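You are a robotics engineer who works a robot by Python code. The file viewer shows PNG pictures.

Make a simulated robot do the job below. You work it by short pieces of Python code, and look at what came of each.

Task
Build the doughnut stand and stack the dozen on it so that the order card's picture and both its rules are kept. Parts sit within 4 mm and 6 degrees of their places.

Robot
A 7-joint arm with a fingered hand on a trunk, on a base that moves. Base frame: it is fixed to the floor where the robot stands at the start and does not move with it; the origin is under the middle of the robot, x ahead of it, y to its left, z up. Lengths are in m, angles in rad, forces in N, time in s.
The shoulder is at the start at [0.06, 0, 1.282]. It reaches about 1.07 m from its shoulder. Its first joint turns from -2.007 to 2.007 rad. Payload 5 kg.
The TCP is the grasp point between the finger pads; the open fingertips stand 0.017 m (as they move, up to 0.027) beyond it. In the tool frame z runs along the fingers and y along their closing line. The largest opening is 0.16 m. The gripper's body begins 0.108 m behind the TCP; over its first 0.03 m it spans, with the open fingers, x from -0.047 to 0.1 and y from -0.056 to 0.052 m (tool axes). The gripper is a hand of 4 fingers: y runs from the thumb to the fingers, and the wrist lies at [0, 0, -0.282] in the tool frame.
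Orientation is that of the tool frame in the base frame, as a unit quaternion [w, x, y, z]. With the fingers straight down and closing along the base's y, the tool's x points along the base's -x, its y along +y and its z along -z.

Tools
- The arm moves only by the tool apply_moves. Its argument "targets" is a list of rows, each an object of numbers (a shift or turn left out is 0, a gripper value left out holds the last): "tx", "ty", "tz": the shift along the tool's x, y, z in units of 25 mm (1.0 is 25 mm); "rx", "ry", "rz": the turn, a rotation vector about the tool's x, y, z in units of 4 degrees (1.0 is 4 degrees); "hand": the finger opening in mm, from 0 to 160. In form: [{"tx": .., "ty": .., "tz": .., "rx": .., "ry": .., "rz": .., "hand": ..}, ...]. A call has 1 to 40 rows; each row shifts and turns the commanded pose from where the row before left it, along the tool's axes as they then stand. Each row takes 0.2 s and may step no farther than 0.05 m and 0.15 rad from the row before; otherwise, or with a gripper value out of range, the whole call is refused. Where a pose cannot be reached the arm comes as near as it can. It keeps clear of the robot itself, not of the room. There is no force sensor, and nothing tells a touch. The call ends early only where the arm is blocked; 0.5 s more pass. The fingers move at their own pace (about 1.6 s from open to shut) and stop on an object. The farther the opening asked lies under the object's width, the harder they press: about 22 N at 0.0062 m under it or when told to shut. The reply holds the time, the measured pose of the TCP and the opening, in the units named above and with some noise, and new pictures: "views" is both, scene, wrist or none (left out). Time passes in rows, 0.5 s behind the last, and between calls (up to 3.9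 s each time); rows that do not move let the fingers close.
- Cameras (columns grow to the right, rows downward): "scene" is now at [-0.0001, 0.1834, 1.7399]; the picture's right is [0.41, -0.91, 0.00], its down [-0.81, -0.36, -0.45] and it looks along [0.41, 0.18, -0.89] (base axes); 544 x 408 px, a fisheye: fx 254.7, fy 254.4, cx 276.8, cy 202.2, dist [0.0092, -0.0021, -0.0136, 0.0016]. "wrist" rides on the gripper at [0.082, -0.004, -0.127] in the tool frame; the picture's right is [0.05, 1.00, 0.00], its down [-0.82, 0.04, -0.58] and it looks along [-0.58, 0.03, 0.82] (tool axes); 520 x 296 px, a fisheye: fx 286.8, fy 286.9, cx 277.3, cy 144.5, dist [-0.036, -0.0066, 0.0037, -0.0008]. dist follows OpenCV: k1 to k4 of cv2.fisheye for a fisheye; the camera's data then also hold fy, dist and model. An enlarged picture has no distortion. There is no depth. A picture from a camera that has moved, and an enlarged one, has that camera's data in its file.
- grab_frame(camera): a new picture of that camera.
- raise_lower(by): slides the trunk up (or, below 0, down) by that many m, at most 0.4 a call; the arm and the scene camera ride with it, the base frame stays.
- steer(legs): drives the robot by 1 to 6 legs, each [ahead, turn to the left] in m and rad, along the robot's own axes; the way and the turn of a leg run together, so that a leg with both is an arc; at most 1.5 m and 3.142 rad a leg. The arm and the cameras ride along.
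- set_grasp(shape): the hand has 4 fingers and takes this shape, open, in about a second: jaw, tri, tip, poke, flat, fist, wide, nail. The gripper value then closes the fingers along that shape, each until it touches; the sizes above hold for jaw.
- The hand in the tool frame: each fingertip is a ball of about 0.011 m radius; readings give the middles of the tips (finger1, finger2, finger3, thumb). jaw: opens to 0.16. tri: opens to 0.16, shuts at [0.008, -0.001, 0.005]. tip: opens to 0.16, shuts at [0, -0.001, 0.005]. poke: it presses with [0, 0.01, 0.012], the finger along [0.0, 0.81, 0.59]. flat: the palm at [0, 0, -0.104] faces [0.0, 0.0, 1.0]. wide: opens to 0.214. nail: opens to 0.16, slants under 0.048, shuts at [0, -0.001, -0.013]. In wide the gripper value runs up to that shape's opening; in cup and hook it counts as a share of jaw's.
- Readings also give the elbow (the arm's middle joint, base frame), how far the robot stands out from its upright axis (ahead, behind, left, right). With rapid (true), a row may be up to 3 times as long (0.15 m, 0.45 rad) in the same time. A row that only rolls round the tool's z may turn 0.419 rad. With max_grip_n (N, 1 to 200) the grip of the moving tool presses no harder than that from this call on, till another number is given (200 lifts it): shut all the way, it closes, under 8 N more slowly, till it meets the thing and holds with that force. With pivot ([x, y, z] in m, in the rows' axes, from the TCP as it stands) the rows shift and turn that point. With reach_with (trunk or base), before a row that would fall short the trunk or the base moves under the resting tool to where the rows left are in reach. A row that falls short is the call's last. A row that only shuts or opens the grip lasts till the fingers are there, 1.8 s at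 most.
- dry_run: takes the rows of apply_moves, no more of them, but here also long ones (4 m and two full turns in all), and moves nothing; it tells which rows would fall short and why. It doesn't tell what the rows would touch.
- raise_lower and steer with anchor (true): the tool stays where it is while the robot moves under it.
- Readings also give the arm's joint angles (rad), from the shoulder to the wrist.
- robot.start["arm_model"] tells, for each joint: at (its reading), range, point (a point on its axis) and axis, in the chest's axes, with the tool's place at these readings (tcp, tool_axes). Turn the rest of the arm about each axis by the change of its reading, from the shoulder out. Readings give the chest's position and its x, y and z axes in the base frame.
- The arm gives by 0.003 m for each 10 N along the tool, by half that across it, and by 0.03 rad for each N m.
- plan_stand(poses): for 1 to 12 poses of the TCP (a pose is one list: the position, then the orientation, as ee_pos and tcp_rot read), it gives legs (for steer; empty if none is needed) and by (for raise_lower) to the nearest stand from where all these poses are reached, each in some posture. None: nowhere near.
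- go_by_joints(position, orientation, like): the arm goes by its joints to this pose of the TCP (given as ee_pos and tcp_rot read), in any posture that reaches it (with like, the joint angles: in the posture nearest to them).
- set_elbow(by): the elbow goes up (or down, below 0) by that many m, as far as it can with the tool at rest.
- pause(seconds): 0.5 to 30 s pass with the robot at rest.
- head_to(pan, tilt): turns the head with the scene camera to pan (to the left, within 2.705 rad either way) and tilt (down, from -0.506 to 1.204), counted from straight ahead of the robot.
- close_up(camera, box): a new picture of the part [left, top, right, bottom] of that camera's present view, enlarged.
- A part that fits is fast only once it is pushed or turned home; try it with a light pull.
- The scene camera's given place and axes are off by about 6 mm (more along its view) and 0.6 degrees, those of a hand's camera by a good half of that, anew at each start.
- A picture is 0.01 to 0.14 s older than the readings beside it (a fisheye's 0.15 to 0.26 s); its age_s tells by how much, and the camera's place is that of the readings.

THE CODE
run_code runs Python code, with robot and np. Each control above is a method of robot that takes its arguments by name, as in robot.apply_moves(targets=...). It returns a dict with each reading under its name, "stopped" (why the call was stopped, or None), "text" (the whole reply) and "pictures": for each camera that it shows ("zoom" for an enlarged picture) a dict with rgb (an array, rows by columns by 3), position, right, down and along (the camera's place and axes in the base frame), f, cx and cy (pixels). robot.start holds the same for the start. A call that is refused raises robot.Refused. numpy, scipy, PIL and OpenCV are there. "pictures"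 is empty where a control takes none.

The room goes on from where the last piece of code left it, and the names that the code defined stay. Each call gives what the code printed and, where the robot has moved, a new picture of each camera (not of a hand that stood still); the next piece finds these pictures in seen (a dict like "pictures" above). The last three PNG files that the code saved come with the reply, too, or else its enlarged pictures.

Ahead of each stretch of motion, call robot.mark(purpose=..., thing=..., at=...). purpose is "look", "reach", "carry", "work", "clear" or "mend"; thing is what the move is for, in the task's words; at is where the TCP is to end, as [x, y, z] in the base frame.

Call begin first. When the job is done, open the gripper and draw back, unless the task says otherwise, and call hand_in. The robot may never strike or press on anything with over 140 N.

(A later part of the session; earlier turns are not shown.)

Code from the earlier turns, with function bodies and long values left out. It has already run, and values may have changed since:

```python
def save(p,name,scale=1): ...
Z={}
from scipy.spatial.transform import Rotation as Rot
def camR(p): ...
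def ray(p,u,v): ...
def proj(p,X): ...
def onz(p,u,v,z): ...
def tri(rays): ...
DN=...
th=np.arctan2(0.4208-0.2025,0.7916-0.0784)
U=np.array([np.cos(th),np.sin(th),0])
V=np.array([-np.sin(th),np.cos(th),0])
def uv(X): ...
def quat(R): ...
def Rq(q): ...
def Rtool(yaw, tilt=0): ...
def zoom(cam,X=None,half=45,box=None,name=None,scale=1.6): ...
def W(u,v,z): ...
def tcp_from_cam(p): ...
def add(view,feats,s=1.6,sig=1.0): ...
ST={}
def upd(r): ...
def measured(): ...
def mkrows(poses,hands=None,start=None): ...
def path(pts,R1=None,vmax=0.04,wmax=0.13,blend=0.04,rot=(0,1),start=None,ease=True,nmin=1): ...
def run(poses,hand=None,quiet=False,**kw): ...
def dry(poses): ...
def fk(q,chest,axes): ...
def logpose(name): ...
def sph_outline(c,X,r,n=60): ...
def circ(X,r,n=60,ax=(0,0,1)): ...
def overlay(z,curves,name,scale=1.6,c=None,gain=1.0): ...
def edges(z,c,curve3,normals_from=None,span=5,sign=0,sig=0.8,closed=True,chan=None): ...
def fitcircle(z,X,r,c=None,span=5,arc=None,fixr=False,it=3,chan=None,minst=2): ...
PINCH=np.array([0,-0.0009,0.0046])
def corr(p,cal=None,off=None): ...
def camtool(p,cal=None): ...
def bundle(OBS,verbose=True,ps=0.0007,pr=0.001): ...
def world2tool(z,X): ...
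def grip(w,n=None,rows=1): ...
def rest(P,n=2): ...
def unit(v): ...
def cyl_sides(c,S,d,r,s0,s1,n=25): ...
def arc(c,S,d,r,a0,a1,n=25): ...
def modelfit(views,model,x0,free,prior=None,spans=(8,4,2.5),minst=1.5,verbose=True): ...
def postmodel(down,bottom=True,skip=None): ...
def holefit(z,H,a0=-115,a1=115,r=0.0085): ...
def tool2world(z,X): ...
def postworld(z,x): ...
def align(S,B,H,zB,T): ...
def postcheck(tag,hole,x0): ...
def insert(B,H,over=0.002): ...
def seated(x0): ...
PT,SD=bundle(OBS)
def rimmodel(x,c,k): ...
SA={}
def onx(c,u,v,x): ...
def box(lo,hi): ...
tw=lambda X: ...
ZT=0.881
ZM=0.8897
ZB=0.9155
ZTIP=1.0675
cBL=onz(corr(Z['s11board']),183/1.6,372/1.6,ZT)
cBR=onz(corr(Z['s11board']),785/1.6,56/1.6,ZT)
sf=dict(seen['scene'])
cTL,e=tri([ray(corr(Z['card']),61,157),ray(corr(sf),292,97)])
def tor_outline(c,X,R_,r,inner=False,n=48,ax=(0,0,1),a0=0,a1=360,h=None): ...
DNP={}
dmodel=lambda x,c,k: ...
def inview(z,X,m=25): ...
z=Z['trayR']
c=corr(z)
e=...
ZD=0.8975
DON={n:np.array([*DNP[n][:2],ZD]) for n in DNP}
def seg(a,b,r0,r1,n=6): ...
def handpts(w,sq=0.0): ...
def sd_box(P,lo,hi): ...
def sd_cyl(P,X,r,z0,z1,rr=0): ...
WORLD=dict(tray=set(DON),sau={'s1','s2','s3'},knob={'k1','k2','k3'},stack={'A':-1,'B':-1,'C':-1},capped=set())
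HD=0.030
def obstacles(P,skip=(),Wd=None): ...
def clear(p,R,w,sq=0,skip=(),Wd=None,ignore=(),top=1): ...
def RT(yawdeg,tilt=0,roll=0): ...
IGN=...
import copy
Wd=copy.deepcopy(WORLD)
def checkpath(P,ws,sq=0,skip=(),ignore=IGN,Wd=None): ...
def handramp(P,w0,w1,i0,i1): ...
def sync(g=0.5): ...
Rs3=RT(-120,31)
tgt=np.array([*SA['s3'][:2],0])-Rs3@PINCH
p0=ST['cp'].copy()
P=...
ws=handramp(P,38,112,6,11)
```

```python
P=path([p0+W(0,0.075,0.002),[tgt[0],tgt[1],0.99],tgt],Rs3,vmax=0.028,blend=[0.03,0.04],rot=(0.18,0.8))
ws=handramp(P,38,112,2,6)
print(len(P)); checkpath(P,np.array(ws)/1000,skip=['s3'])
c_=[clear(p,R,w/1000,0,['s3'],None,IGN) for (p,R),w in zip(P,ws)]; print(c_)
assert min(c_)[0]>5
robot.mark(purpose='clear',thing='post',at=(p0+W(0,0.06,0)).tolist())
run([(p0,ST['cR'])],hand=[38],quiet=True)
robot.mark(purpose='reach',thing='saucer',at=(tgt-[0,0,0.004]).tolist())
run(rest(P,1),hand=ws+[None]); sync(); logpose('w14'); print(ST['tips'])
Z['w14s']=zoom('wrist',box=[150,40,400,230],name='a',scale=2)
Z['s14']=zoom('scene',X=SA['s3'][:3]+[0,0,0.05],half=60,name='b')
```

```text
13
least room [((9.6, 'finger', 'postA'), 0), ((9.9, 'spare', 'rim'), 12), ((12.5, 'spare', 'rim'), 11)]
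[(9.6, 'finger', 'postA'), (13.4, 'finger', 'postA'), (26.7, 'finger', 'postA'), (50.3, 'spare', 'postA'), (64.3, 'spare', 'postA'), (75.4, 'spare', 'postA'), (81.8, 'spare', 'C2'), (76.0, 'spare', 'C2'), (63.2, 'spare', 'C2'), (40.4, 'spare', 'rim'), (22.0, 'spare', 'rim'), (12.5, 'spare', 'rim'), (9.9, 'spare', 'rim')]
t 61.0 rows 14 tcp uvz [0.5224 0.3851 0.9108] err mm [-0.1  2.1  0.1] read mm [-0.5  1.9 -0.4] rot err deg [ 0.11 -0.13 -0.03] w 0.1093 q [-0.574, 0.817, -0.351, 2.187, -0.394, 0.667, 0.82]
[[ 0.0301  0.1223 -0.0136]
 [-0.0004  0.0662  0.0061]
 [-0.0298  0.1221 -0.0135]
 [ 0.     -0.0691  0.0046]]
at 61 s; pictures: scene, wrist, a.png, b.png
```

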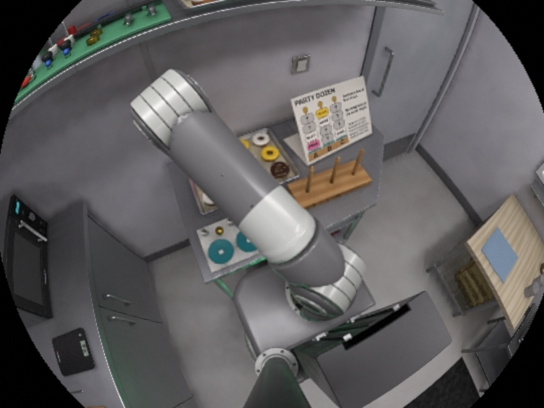

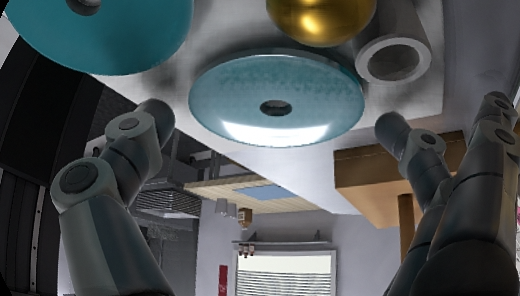

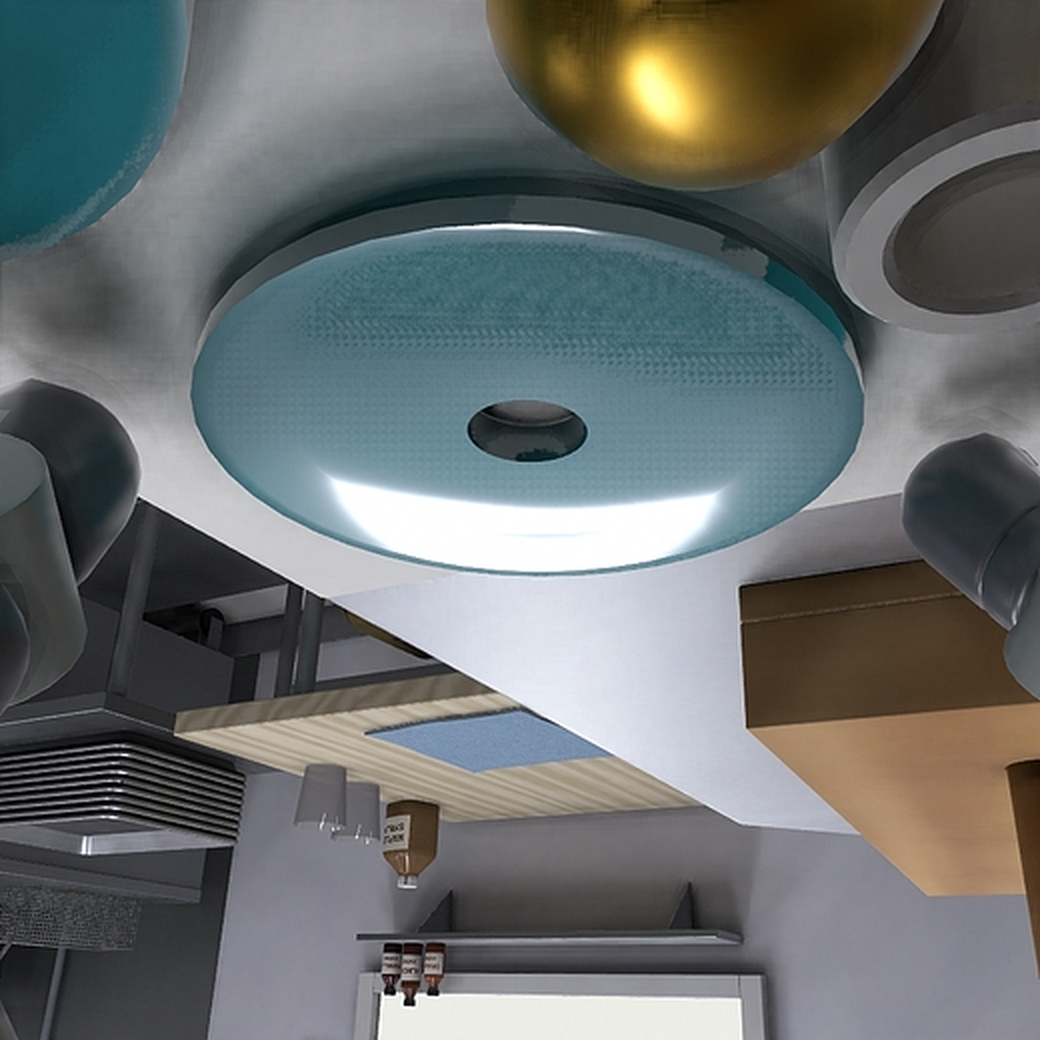

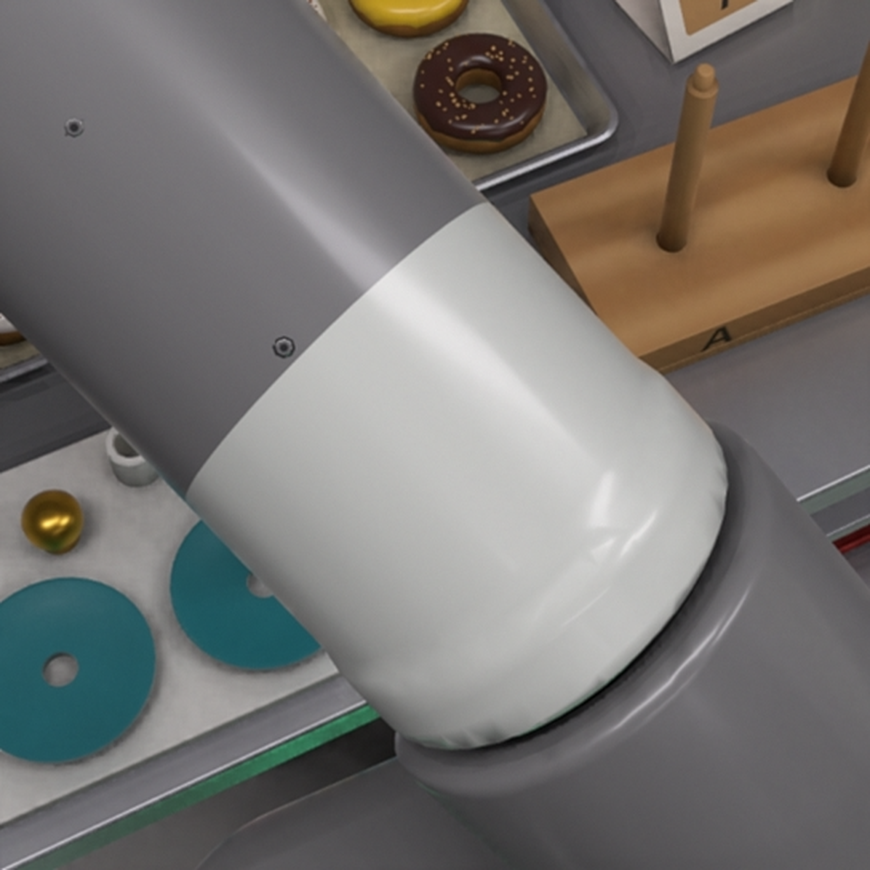

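```python
def saumodel(held=False):
    def m(x,c,k):
        X=x[:3]; n=unit([x[3],x[4],1]); r=x[5]
        if held: cu=[arc(c,X,n,r,112,248,40),arc(c,X,n,r-0.0003,-60,60,30)]
        else: cu=[arc(c,X,n,r,85,275,50),arc(c,X,n,r-0.0003,-62,62,30)]
        return cu+[arc(c,X-n*x[8],n,r,-58,58,24),arc(c,X-n*x[6],n,x[7],-180,180,30)]
    return m
z=Z['w14s']; c=corr(z)
xs=modelfit([(z,c)],saumodel(),[*SA['s3'][:3],0,0,0.048,0.003,0.009,0.004],[0,1,2,3,4,6,7,8],spans=(10,5,2.5)); print(uv(xs[:3]),xs[3:],'map',uv(SA['s3'][:3]))
overlay(z,saumodel()(xs,c,0),'o1',scale=2)
PW=tool2world(z,PINCH); print('pinch',uv(PW),'saucer-pinch',uv(xs[:3]-PW),'tcp',uv(tool2world(z,[0,0,0])),'cmd',uv(ST['cp']))
Z['s14board']=zoom('scene',X=PT['B']+[0,0,0.08],name='b')
```

```text
n 134 median px 0.13 sd [0.04 0.12 0.07 0.88 1.22 0.05 0.04 0.06]
[0.5198 0.382  0.8986] [-0.0015 -0.0002  0.048   0.0028  0.0089  0.0036] map [0.5205 0.3814 0.901 ]
pinch [0.5204 0.3835 0.9069] saucer-pinch [-0.0006 -0.0015 -0.0083] tcp [0.5224 0.3851 0.9108] cmd [0.5223 0.384  0.9106]
at 61 s; pictures: o1.png, b.png
```

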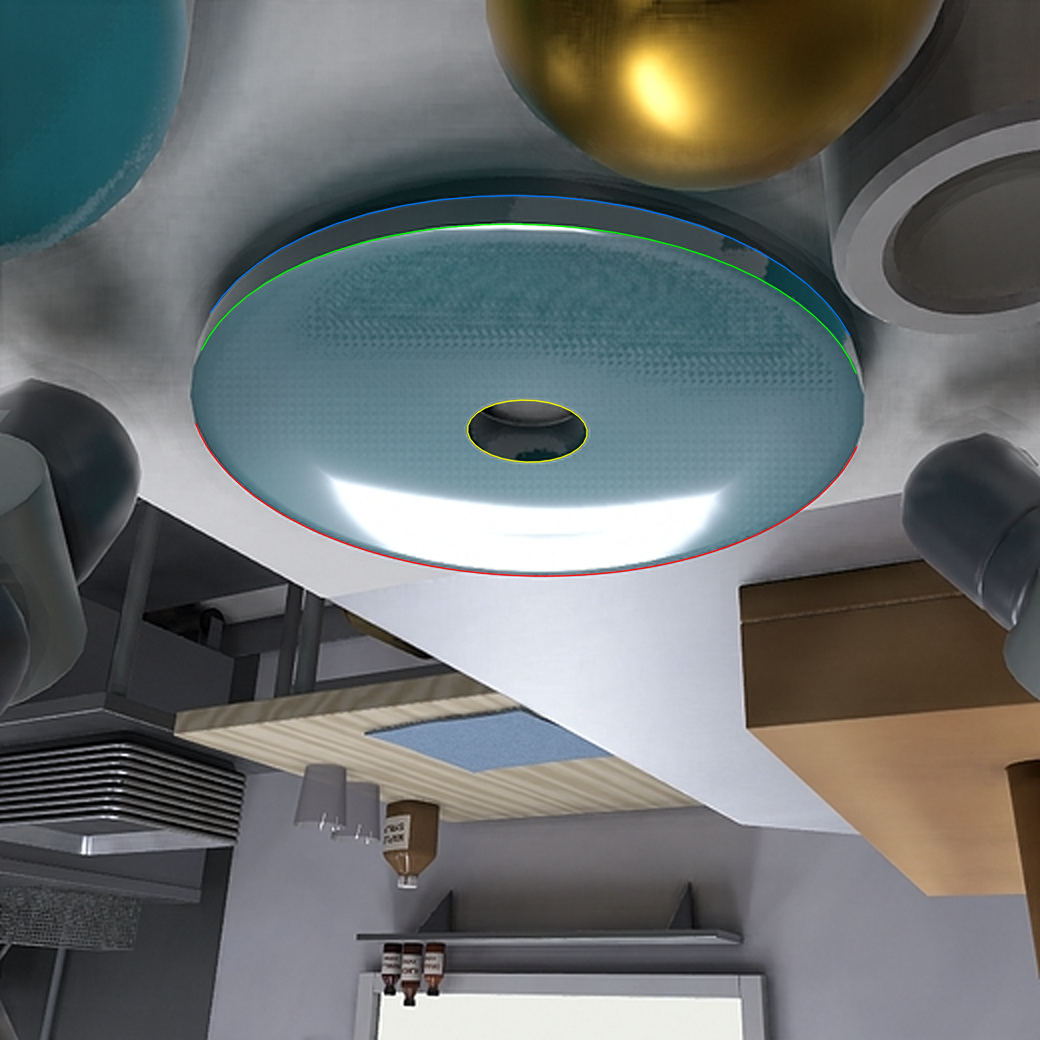

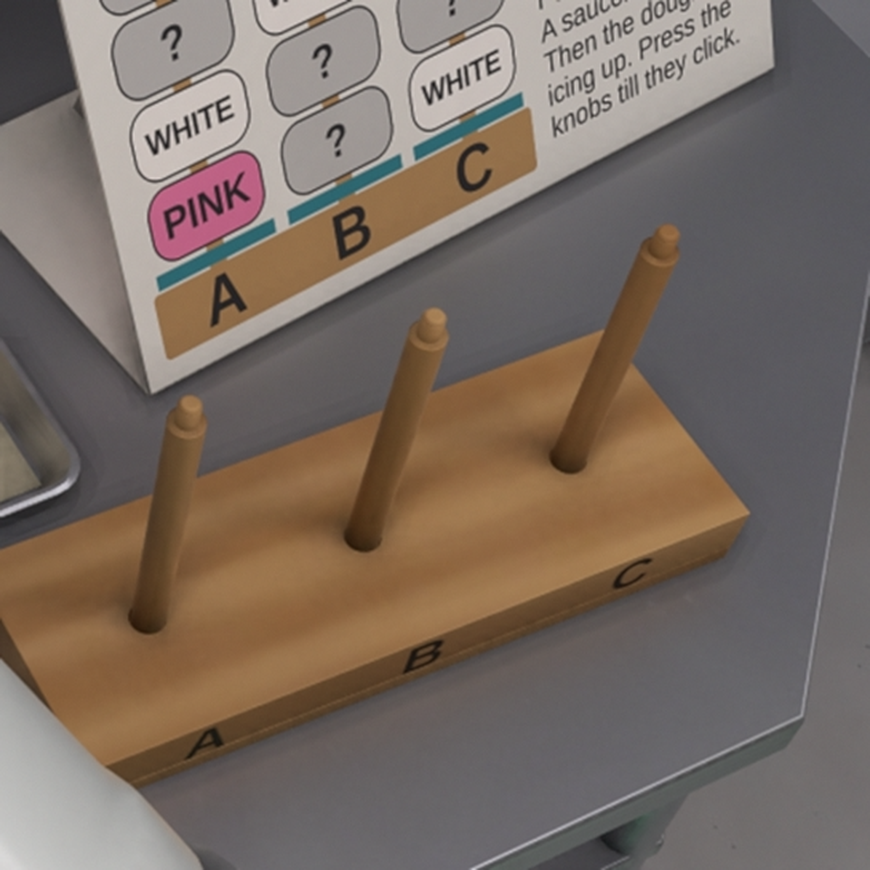

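```python
Z['w14s']['pose']='w14'
d=xs[:3]-PW; d[2]+=0.0012
p=ST['cp']+d
run([(ST['cp']+0.6*d,ST['cR']),(p,ST['cR']),(p,ST['cR'])],hand=[106,None,None])
grip(0,6); print(ST['tips'])
Z['w15s']=z=zoom('wrist',box=[150,40,400,230]); c=corr(z)
x=xs.copy(); x[:3]=tool2world(z,PINCH)-[0,0,0.001]
x15=modelfit([(z,c)],saumodel(True),x,[0,1,2,3,4],spans=(12,5,2.5)); print(uv(x15[:3]),np.degrees(x15[3:5]),'rel pinch',uv(x15[:3]-tool2world(z,PINCH)))
overlay(z,saumodel(True)(x15,c,0),'o1',scale=2)
```

```text
t 62.1 rows 3 tcp uvz [0.5229 0.3829 0.9089] err mm [1.2 0.4 5.3] read mm [0.6 0.4 5.2] rot err deg [-0.14  0.11  0.02] w 0.1001 q [-0.574, 0.824, -0.353, 2.187, -0.394, 0.658, 0.824]
t 62.8 w 0.0922 tips [[0.0004, 0.0558, 0.0061], [0.0003, -0.0597, 0.0042]] read mm [0.6 0.2 5.1]
[[ 0.0306  0.1014  0.0012]
 [ 0.0004  0.0558  0.0061]
 [-0.0296  0.1045  0.0009]
 [ 0.0003 -0.0597  0.0042]]
n 124 median px 0.11 sd [0.04 0.13 0.09 0.9  1.16]
[0.5205 0.3808 0.901 ] [-0.1541  0.009 ] rel pinch [-0.0005 -0.0003 -0.0038]
at 63 s; pictures: scene, wrist, o1.png
```

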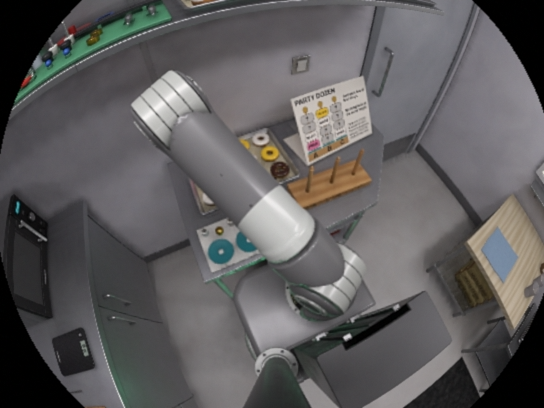

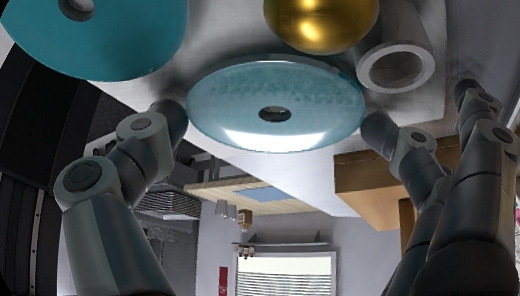

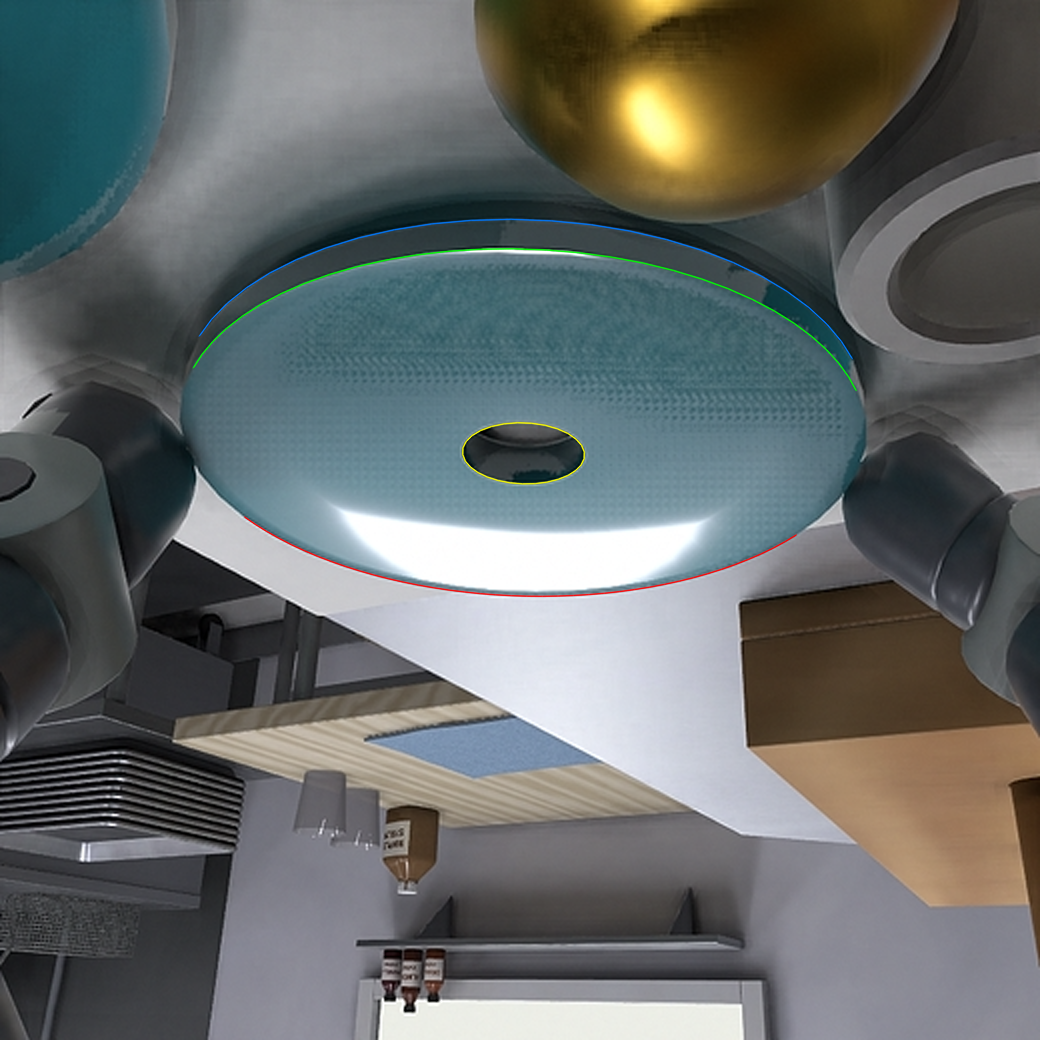

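```python
robot.mark(purpose='carry',thing='saucer',at=[*PT['C'][:2],0.935])
p0=ST['cp'].copy()
run([(p0+[0,0,dz],ST['cR']) for dz in (0.005,0.011,0.018,0.025,0.025)]); print(ST['tips'])
def heldsau(x_tool=None,name='o1'):
    z=zoom('wrist',box=[150,40,400,230]); c=corr(z)
    x=xs.copy(); x[3:5]=0; x[:3]=tool2world(z,SAUT if x_tool is None else x_tool)
    x=modelfit([(z,c)],saumodel(True),x,[0,1,2,3,4],spans=(10,5,2.5))
    print('saucer',uv(x[:3]),'tilt deg (u,v)',np.degrees(uv(np.array([x[3],x[4],0]))[:2]),'rel pinch',uv(x[:3]-tool2world(z,PINCH)),'tool',world2tool(z,x[:3]))
    if name: overlay(z,saumodel(True)(x,c,0),name,scale=1.6)
    return z,x
SAUT=world2tool(Z['w15s'],x15[:3])
z,x16=heldsau()
```

```text
t 64.3 rows 5 tcp uvz [0.5223 0.3808 0.9295] err mm [ 0.6 -1.6  1. ] read mm [-0.2 -1.7  1.9] rot err deg [-0.    0.13 -0.02] w 0.0741 q [-0.579, 0.764, -0.367, 2.21, -0.41, 0.698, 0.798]
[[ 0.03    0.1243 -0.0133]
 [ 0.0001  0.0363  0.0052]
 [-0.0312  0.1237 -0.0141]
 [ 0.     -0.0611  0.0043]]
n 98 median px 1.25 sd [0.1  0.27 0.17 1.82 2.81]
saucer [0.5235 0.3845 0.9276] tilt deg (u,v) [-0.3115 -2.0789] rel pinch [0.0032 0.0052 0.002 ] tool [ 0.0043 -0.0007 -0.0003]
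at 64 s; pictures: scene, wrist, o1.png
```

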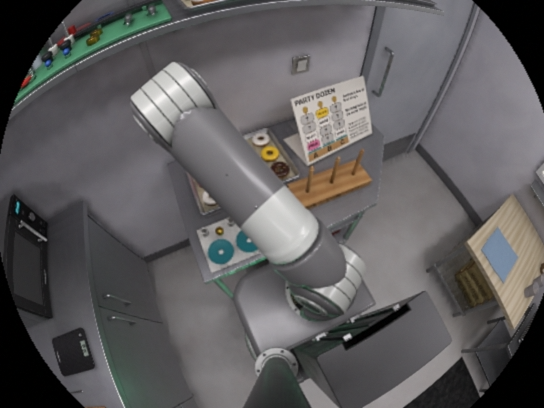

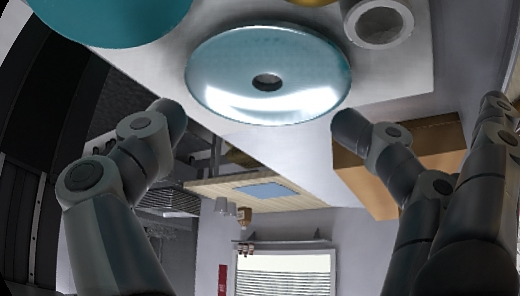

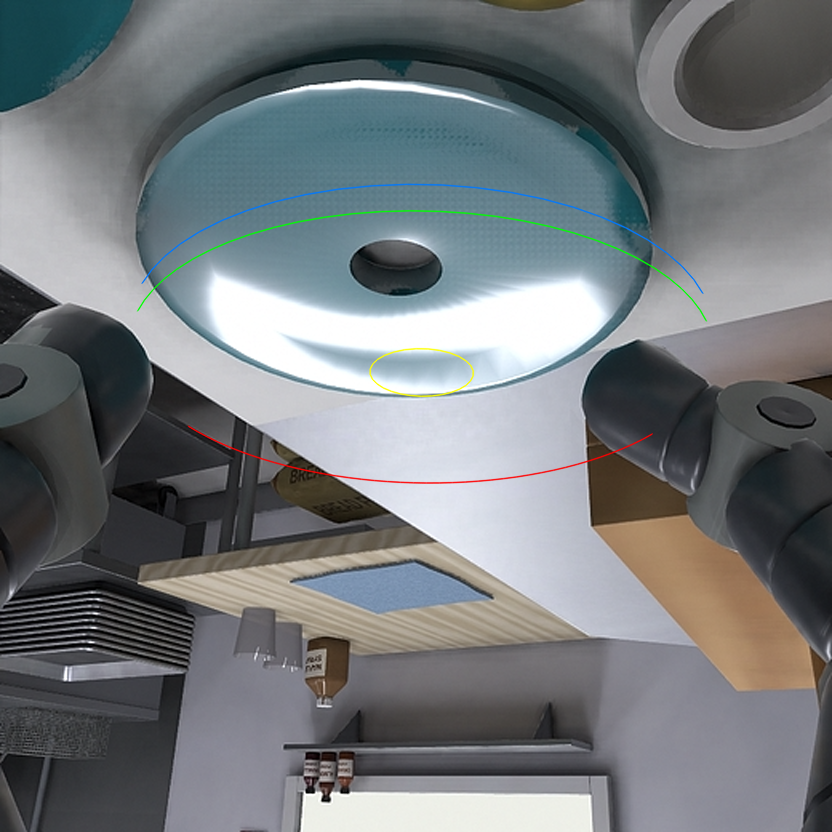

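```python
z=Z['w15s']; c=camtool(z)
overlay(z,[sph_outline(c,np.array([0.0004,0.0558,0.0061]),0.011),sph_outline(c,np.array([0.0003,-0.0597,0.0042]),0.013)],'o1',scale=2.2,c=c,gain=1.8)
z=zoom('wrist',box=[305,80,395,170]); c=camtool(z)
overlay(z,[sph_outline(c,ST['tips'][1],0.011)],'o2',c=c,gain=2.2)
z=zoom('wrist',box=[160,10,380,140]); c=corr(z)
x16=modelfit([(z,c)],saumodel(),[*(SA['s3'][:3]+W(-0.003,0.002,0)),0,0,0.048,*xs[6:]],[0,1,2,3,4],spans=(14,7,3,2)); print(uv(x16[:3]),np.degrees(x16[3:5]))
overlay(z,saumodel()(x16,c,0),'o3',scale=1.6)
print(uv(tool2world(z,[0,0,0])))
```

```text
n 122 median px 0.17 sd [0.04 0.1  0.08 1.02 1.52]
[0.5159 0.3811 0.9004] [-0.0189  0.0125]
[0.5225 0.3809 0.9292]
at 67 s; pictures: o1.png, o2.png, o3.png
```

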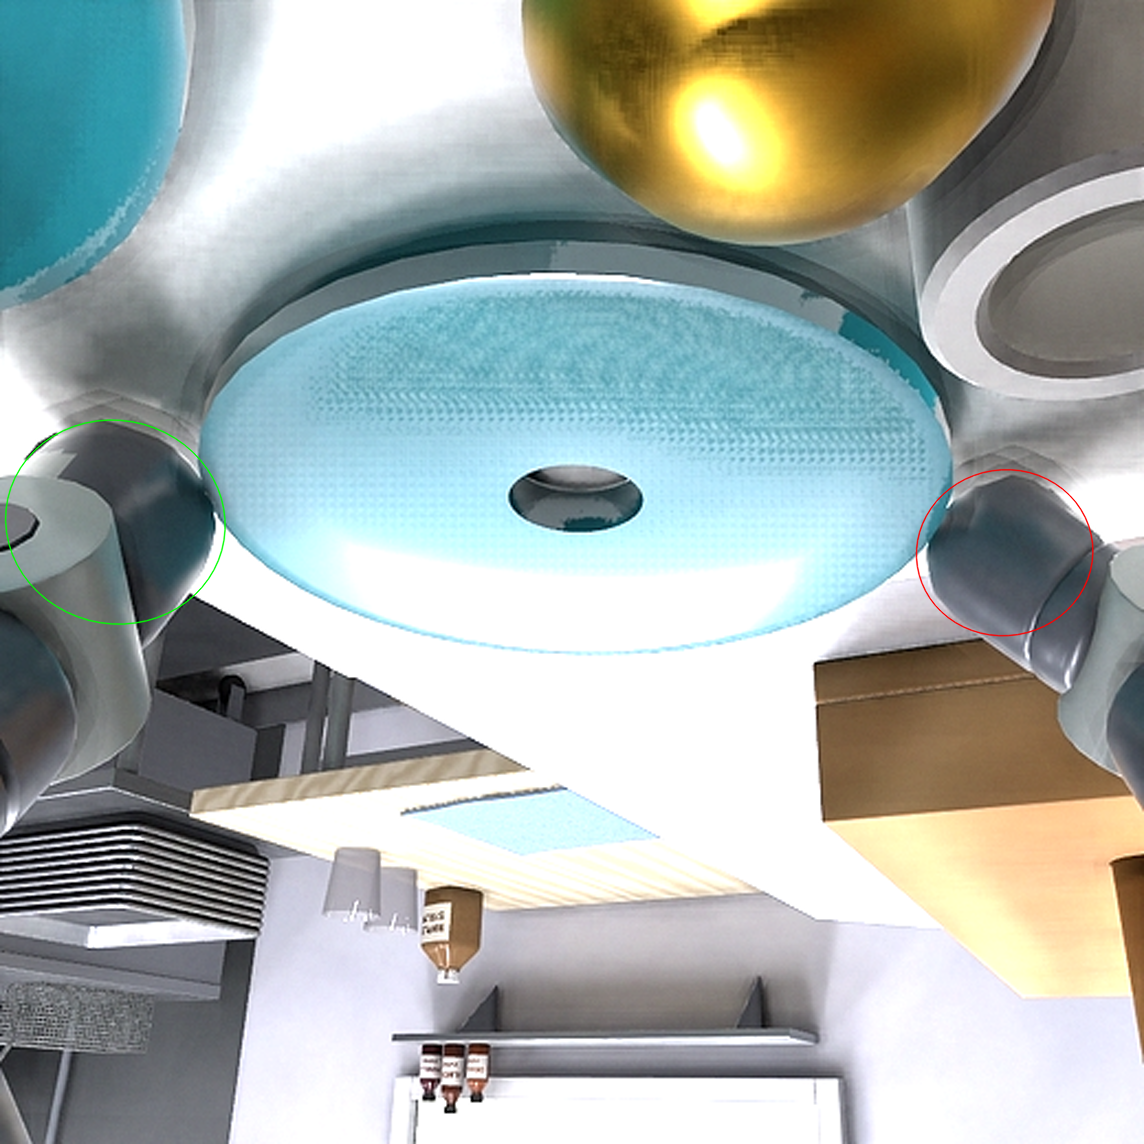

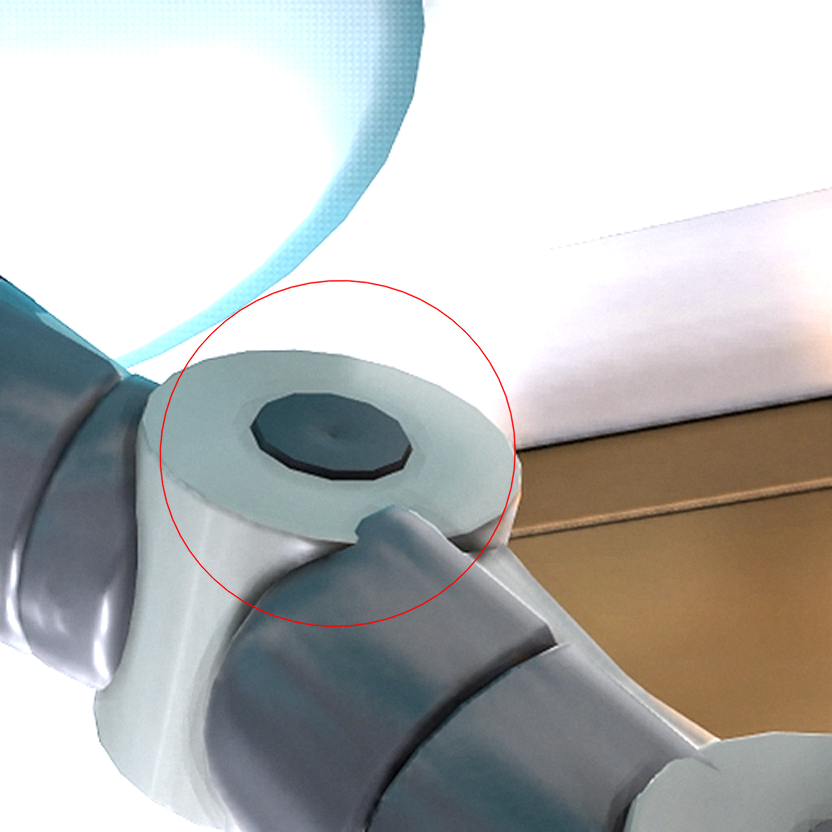

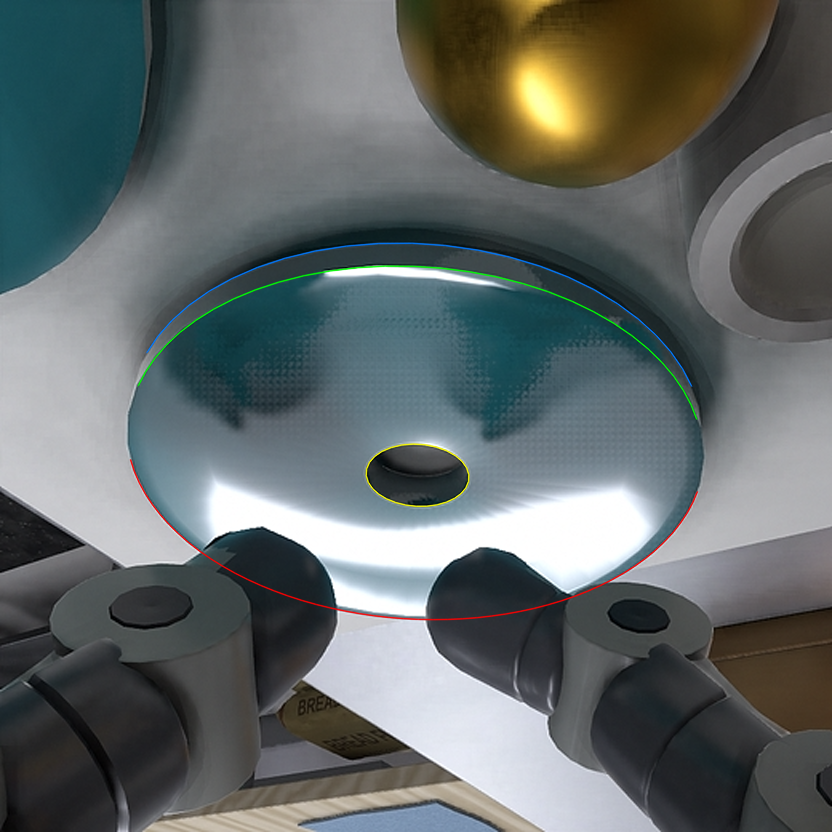

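```python
ZM=0.892
PW=tool2world(z,PINCH); d=x16[:3]-PW; d[2]+=0.0048; print(uv(d))
SA['s3'][:2]=x16[:2]
ST['cp']=ST['cp']+W(0.0002,-0.0012,0.001)
p0=ST['cp'].copy(); p=p0+d
robot.mark(purpose='mend',thing='saucer',at=p.tolist())
R_=ST['cR']
P=[(p0,R_)]+rest(path([p],R_,vmax=0.008),3)
run(P,hand=[107]+[None]*(len(P)-1)); print(ST['tips'])
def freesau(X,name='o1'):
    z=zoom('wrist',box=[150,40,400,230]); c=corr(z)
    x=modelfit([(z,c)],saumodel(),[*X,0,0,0.048,*xs[6:]],[0,1,2,3,4],spans=(12,6,3,2))
    d=x[:3]-tool2world(z,PINCH); print('saucer',uv(x[:3]),'tilt',np.degrees(x[3:5]),'rel pinch',uv(d),'tool',world2tool(z,x[:3]))
    if name: overlay(z,saumodel()(x,c,0),name,scale=1.6)
    return z,x,d
z,x,d=freesau(x16[:3])
```

```text
[-0.0046  0.0018 -0.0201]
t 69.5 rows 8 tcp uvz [0.5174 0.3843 0.9111] err mm [0.1 1.3 1.7] read mm [-0.6 -0.5 -0.4] rot err deg [ 0.01  0.05 -0.12] w 0.1063 q [-0.579, 0.817, -0.354, 2.203, -0.389, 0.649, 0.827]
[[ 0.0294  0.1249 -0.0155]
 [ 0.      0.0642  0.0066]
 [-0.0304  0.125  -0.0146]
 [ 0.0004 -0.0671  0.0048]]
n 134 median px 0.08 sd [0.03 0.1  0.06 0.77 0.91]
saucer [0.5155 0.3827 0.9023] tilt [0.0661 0.1446] rel pinch [ 0.     -0.     -0.0048] tool [ 0.0025 -0.0009  0.0087]
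at 70 s; pictures: scene, wrist, o1.png
```

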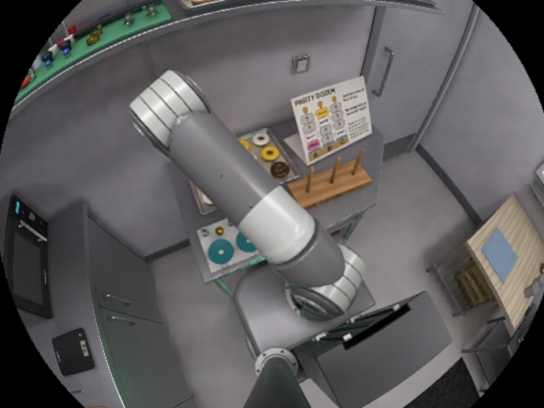

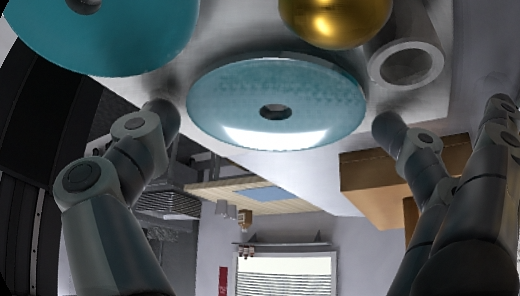

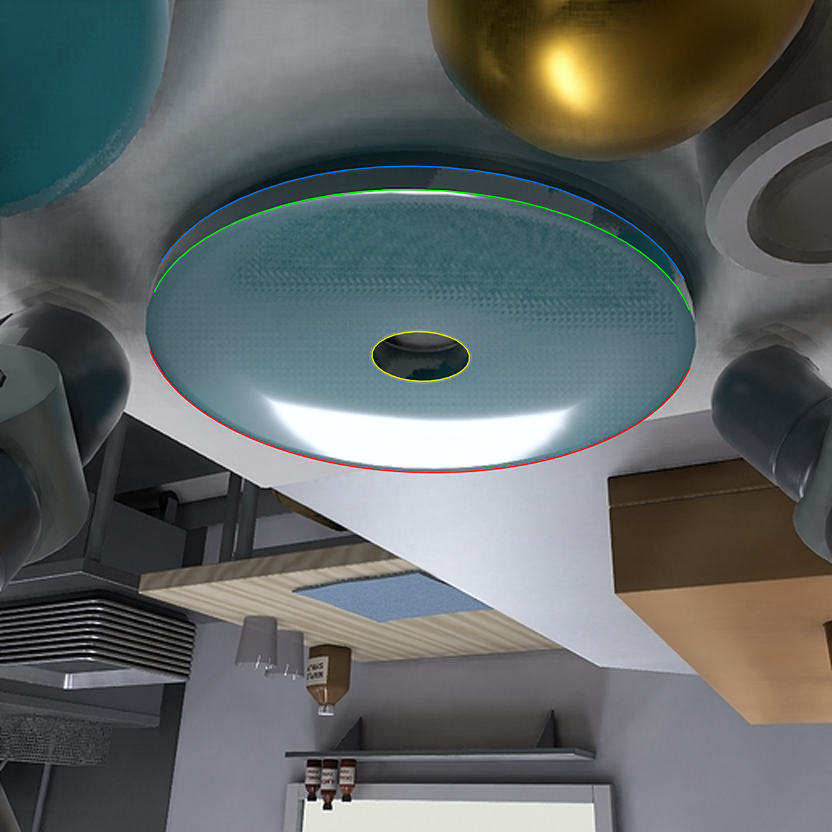

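```python
grip(0,8,rows=4); print(ST['tips'])
SAUT=world2tool(z,x[:3])
z,x=heldsau()
```

```text
t 71.8 w 0.0878 tips [[-0.0003, 0.0517, 0.0066], [0.0007, -0.0578, 0.005]] read mm [0.2 1.1 0.4]
[[ 0.0299  0.1044 -0.0002]
 [-0.0003  0.0517  0.0066]
 [-0.0298  0.1006  0.0018]
 [ 0.0007 -0.0578  0.005 ]]
n 124 median px 0.13 sd [0.05 0.15 0.1  0.92 1.36]
saucer [0.5146 0.3828 0.9011] tilt deg (u,v) [-0.2268 -0.0115] rel pinch [-0.0008  0.0008 -0.0052] tool [ 0.003  -0.002   0.0089]
at 72 s; pictures: scene, wrist, o1.png
```

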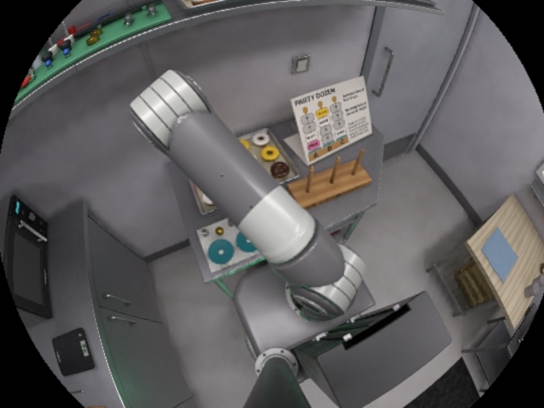

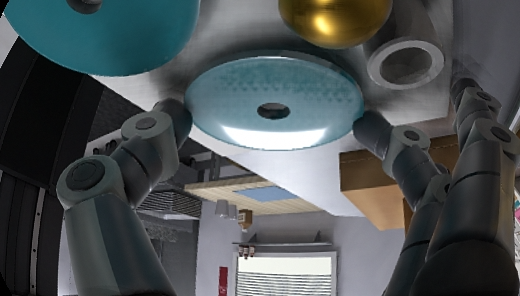

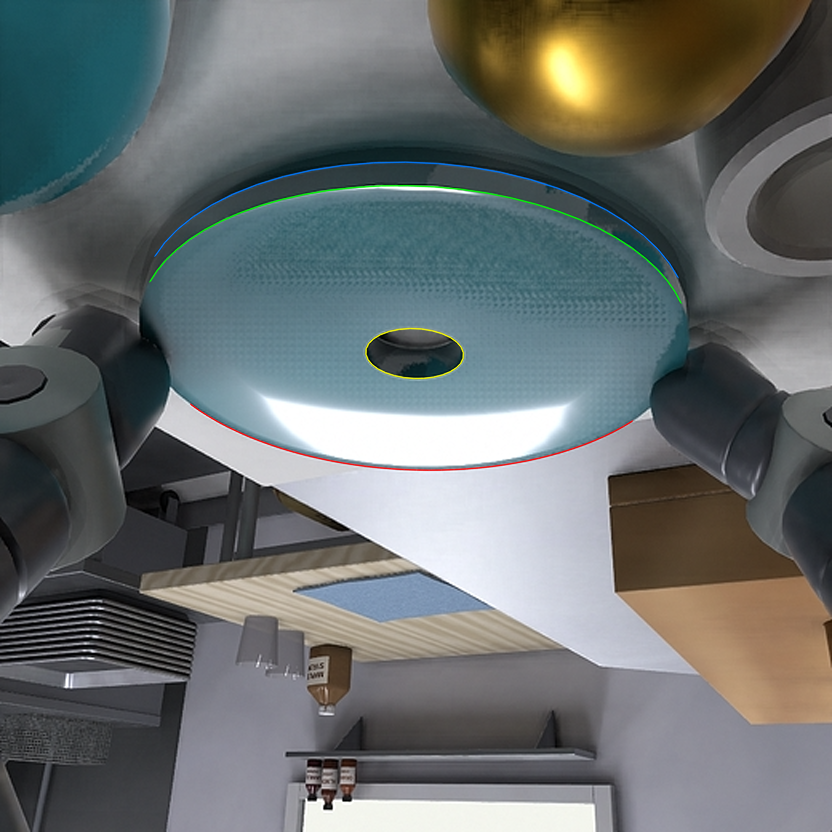

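```python
# mat outline from the pictures
c=corr(Z['w14s']); 
for k,pts in dict(w15s=[(330/2,615/2)],).items(): pass
c=corr(z); print('mat FR',uv(onz(c,262/1.6,487/1.6,0.8915)),'edge pts',uv(onz(c,170/1.6,428/1.6,0.8915)),uv(onz(c,600/1.6,428/1.6,0.8915)))
c=corr(Z['w11s']); print('mat FL',uv(onz(c,21/1.6,44/1.6,0.8915)),uv(onz(c,170/1.6,500/1.6,0.8915)),uv(onz(c,820/1.6,79/1.6,0.8915)))
c=corr(Z['s1mat']); print('scene: FL',uv(onz(c,222/1.6,741/1.6,0.8915)),'BL',uv(onz(c,115/1.6,427/1.6,0.8915)),'front',uv(onz(c,830/1.6,468/1.6,0.8915)),'table',uv(onz(c,160/1.6,822/1.6,0.8815)),uv(onz(c,830/1.6,510/1.6,0.8815)))
print(uv(PT['mBR']),uv(PT['mFL']),uv(PT['cornFL']),uv(PT['cornBL']))
best=[]
for yaw in range(-160,-114,5):
  for roll in (0,-2.5,-4):
    R=RT(yaw,31,roll); row=None
    for uc in np.arange(0.448,0.475,0.002):
      for vc in np.arange(0.338,0.37,0.002):
        p=W(uc,vc,0.9004)-R@PINCH
        a=clear(p,R,0.094,1.0,skip=['s3','table']); b=clear(p,R,0.107,0,skip=['s3','table']); m_=min(a,b)
        if row is None or m_>row[0]: row=(m_,round(uc,3),round(vc,3),clear(p,R,0.094,1.0,skip=['s3'],top=3))
    print(yaw,roll,row)
```

```text
mat FR [0.436  0.3264 0.8915] edge pts [0.4396 0.367  0.8915] [0.5326 0.3246 0.8915]
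mat FL [0.4379 0.6609 0.8915] [0.4378 0.5841 0.8915] [0.5591 0.6609 0.8915]
scene: FL [0.436  0.6594 0.8915] BL [0.614  0.6597 0.8915] front [0.4357 0.3374 0.8915] table [0.416  0.6981 0.8815] [0.4187 0.3455 0.8815]
[0.6144 0.3221 0.8894] [0.4365 0.6597 0.8893] [0.5197 0.2697 0.9155] [0.6388 0.2663 0.9156]
-160 0 ((-17.6, 'spare', 'board'), np.float64(0.448), np.float64(0.368), [(-17.6, 'spare', 'board'), (-5.7, 'spare', 'table'), (-1.8, 'thumb', 'mat')])
-160 -2.5 ((-16.5, 'spare', 'board'), np.float64(0.472), np.float64(0.368), [(-16.5, 'spare', 'board'), (-5.8, 'thumb', 'mat'), (-1.9, 'spare', 'table')])
-160 -4 ((-15.2, 'spare', 'board'), np.float64(0.474), np.float64(0.368), [(-15.2, 'spare', 'board'), (-7.1, 'thumb', 'mat'), (0.4, 'spare', 'table')])
-155 0 ((-11.1, 'spare', 'board'), np.float64(0.472), np.float64(0.368), [(-11.1, 'spare', 'board'), (-5.7, 'spare', 'table'), (-3.5, 'thumb', 'mat')])
-155 -2.5 ((-8.9, 'spare', 'board'), np.float64(0.474), np.float64(0.368), [(-8.9, 'spare', 'board'), (-5.8, 'thumb', 'mat'), (-1.9, 'spare', 'table')])
-155 -4 ((-7.6, 'spare', 'board'), np.float64(0.472), np.float64(0.368), [(-7.6, 'spare', 'board'), (-7.1, 'thumb', 'mat'), (0.4, 'spare', 'table')])
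-150 0 ((-3.4, 'spare', 'board'), np.float64(0.46), np.float64(0.368), [(-5.7, 'spare', 'table'), (-3.4, 'spare', 'board'), (-2.9, 'thumb', 'mat')])
-150 -2.5 ((-1.3, 'spare', 'board'), np.float64(0.452), np.float64(0.368), [(-1.9, 'spare', 'table'), (-1.3, 'spare', 'board'), (-0.7, 'finger', 'mat')])
-150 -4 ((0.1, 'spare', 'board'), np.float64(0.45), np.float64(0.368), [(0.1, 'spare', 'board'), (0.4, 'finger', 'mat'), (0.4, 'spare', 'table')])
-145 0 ((-0.7, 'spare', 'board'), np.float64(0.46), np.float64(0.362), [(-5.7, 'spare', 'table'), (-0.7, 'spare', 'board'), (-0.7, 'thumb', 'mat')])
-145 -2.5 ((0.9, 'finger', 'mat'), np.float64(0.448), np.float64(0.362), [(-1.9, 'spare', 'table'), (0.9, 'finger', 'mat'), (1.4, 'spare', 'board')])
-145 -4 ((1.7, 'finger', 'mat'), np.float64(0.448), np.float64(0.362), [(0.4, 'spare', 'table'), (1.7, 'finger', 'mat'), (3.0, 'spare', 'board')])
-140 0 ((2.1, 'finger', 'mat'), np.float64(0.448), np.float64(0.356), [(-5.7, 'spare', 'table'), (2.1, 'finger', 'mat'), (2.3, 'spare', 'board')])
-140 -2.5 ((3.1, 'spare', 'board'), np.float64(0.454), np.float64(0.354), [(-1.9, 'spare', 'table'), (3.1, 'spare', 'board'), (4.3, 'finger', 'mat')])
-140 -4 ((4.7, 'finger', 'mat'), np.float64(0.454), np.float64(0.354), [(0.4, 'spare', 'table'), (4.7, 'finger', 'mat'), (4.7, 'spare', 'board')])
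-135 0 ((4.3, 'spare', 'mat'), np.float64(0.448), np.float64(0.35), [(-5.7, 'spare', 'table'), (4.3, 'spare', 'mat'), (5.2, 'spare', 'board')])
-135 -2.5 ((4.7, 'finger', 'mat'), np.float64(0.448), np.float64(0.35), [(-1.9, 'spare', 'table'), (4.7, 'finger', 'mat'), (4.7, 'spare', 'board')])
-135 -4 ((4.9, 'spare', 'board'), np.float64(0.448), np.float64(0.348), [(0.4, 'spare', 'table'), (4.9, 'spare', 'board'), (6.6, 'finger', 'mat')])
-130 0 ((-2.1, 'spare', 'board'), np.float64(0.448), np.float64(0.35), [(-5.7, 'spare', 'table'), (-2.1, 'spare', 'board'), (-1.9, 'spare', 'mat')])
-130 -2.5 ((-1.8, 'spare', 'board'), np.float64(0.448), np.float64(0.346), [(-1.9, 'spare', 'table'), (-1.8, 'spare', 'board'), (1.9, 'spare', 'mat')])
-130 -4 ((-0.7, 'spare', 'board'), np.float64(0.448), np.float64(0.35), [(-0.7, 'spare', 'board'), (-0.6, 'spare', 'mat'), (0.4, 'spare', 'table')])
-125 0 ((-8.3, 'spare', 'board'), np.float64(0.448), np.float64(0.35), [(-8.3, 'spare', 'board'), (-8.3, 'spare', 'mat'), (-5.7, 'spare', 'table')])
-125 -2.5 ((-5.5, 'spare', 'board'), np.float64(0.448), np.float64(0.338), [(-5.5, 'spare', 'board'), (-1.9, 'spare', 'table'), (1.6, 'spare', 'mat')])
-125 -4 ((-3.2, 'spare', 'board'), np.float64(0.448), np.float64(0.338), [(-3.2, 'spare', 'board'), (0.4, 'spare', 'table'), (1.9, 'spare', 'mat')])
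-120 0 ((-8.9, 'spare', 'mat'), np.float64(0.448), np.float64(0.344), [(-8.9, 'spare', 'mat'), (-8.8, 'spare', 'board'), (-5.7, 'spare', 'table')])
-120 -2.5 ((-5.5, 'spare', 'board'), np.float64(0.448), np.float64(0.338), [(-5.5, 'spare', 'board'), (-4.6, 'spare', 'mat'), (-1.9, 'spare', 'table')])
-120 -4 ((-4.6, 'spare', 'mat'), np.float64(0.448), np.float64(0.338), [(-4.6, 'spare', 'mat'), (-3.2, 'spare', 'board'), (0.4, 'spare', 'table')])
-115 0 ((-11.7, 'spare', 'mat'), np.float64(0.448), np.float64(0.338), [(-11.7, 'spare', 'mat'), (-8.1, 'spare', 'board'), (-5.7, 'spare', 'table')])
-115 -2.5 ((-10.5, 'spare', 'mat'), np.float64(0.448), np.float64(0.338), [(-10.5, 'spare', 'mat'), (-3.9, 'spare', 'board'), (-1.9, 'spare', 'table')])
-115 -4 ((-10.6, 'spare', 'mat'), np.float64(0.448), np.float64(0.338), [(-10.6, 'spare', 'mat'), (-1.3, 'spare', 'board'), (0.4, 'spare', 'table')])
at 72 s; pictures: none, as the robot has not moved
```

```python
def pinchpath(pts,R1,**kw):
    """path given for the pinch point"""
    P=path(pts,R1,start=(ST['cp']+ST['cR']@PINCH,ST['cR']),**kw); return [(p-R@PINCH,R) for p,R in P]
pc=ST['cp']+ST['cR']@PINCH; print(uv(pc))
Rc_=RT(-141,31,0)
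CORN=W(0.4565,0.3545,0)
P=pinchpath([W(0.470,0.380,pc[2]),CORN+W(0.0006,-0.0007,pc[2])],Rc_,vmax=0.011,blend=0.018,rot=(0.25,1))
print(len(P),[clear(p,R,0.09,1.0,['s3'],None,IGN) for p,R in P])
```

```text
[0.5153 0.3814 0.9055]
9 [(-11.7, 'spare', 'mat'), (-11.7, 'spare', 'mat'), (-11.7, 'spare', 'mat'), (-11.7, 'spare', 'mat'), (-11.7, 'spare', 'mat'), (-10.2, 'spare', 'mat'), (-1.4, 'spare', 'board'), (-0.6, 'spare', 'table'), (-1.6, 'spare', 'board')]
at 72 s; pictures: none, as the robot has not moved
```

```python
grip(88.5,None,rows=2); print(ST['tips'])
z,x=heldsau(name=None)
```

```text
t 72.7 w 0.0902 tips [[0.0, 0.0541, 0.0059], [-0.0002, -0.0594, 0.0041]] read mm [-0.2  1.1  0.2]
[[ 0.0304  0.1043  0.0001]
 [ 0.      0.0541  0.0059]
 [-0.0298  0.1006  0.0018]
 [-0.0002 -0.0594  0.0041]]
n 124 median px 0.12 sd [0.05 0.15 0.1  0.94 1.37]
saucer [0.5145 0.3826 0.9009] tilt deg (u,v) [-0.0813 -0.0306] rel pinch [-0.0004  0.0006 -0.0052] tool [ 0.0029 -0.0015  0.0089]
at 73 s; pictures: scene, wrist, 149_zoom.png
```

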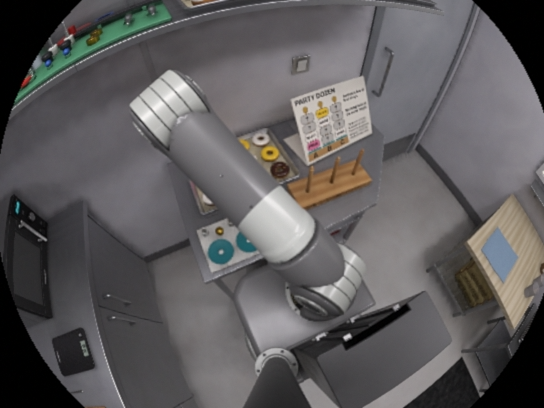

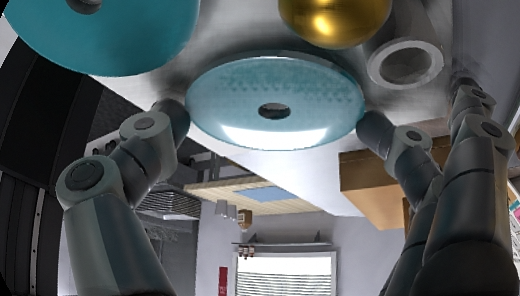

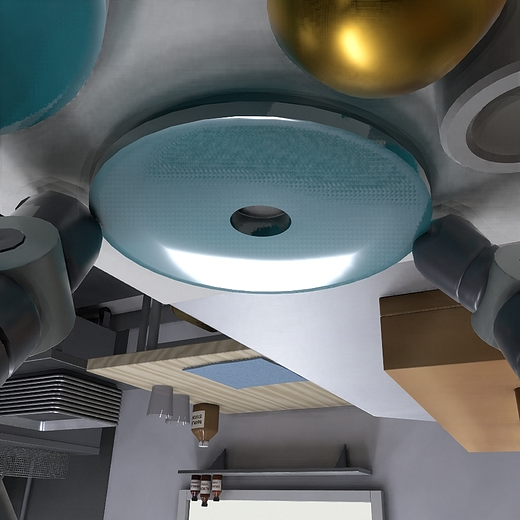

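```python
pc=ST['cp']+ST['cR']@PINCH; zc=pc[2]-0.0004
Pp=path([W(0.468,0.381,zc),CORN+W(-0.001,-0.0015,zc)],None,start=(pc,ST['cR']),vmax=0.011,blend=0.016)
tl=[28,22,16,11,7,5]; n=len(Pp)
P=[]
for t in tl[:4]:
    R=RT(-120,t); P.append((np.array([pc[0],pc[1],zc])-R@PINCH,R))
for i,(q_,_) in enumerate(Pp):
    R=RT(np.interp(i,[1,n-2],[-120,-141]),np.interp(i,[0,1],tl[4:])); P.append((q_-R@PINCH,R))
print([clear(p,R,0.09,0.92,['s3'],None,IGN) for p,R in P])
c_=[clear(p,R,0.09,0.92,['s3'],None,IGN) for p,R in P]
if min(c_[4:])[0]>0:
    robot.mark(purpose='mend',thing='saucer',at=P[-1][0].tolist())
    run(rest(P,2),hand=0,max_grip_n=5); print(ST['tips'])
    z=zoom('wrist',box=[150,20,400,230],name='a')
```

```text
[(-7.3, 'spare', 'mat'), (-5.0, 'spare', 'mat'), (-2.2, 'spare', 'mat'), (0.2, 'spare', 'mat'), (2.0, 'spare', 'mat'), (2.8, 'spare', 'mat'), (2.7, 'spare', 'mat'), (2.6, 'spare', 'mat'), (2.6, 'spare', 'mat'), (0.8, 'spare', 'board'), (-5.3, 'spare', 'board'), (0.7, 'spare', 'board'), (-1.0, 'spare', 'board'), (-2.3, 'spare', 'board')]
at 73 s; pictures: none, as the robot has not moved
```

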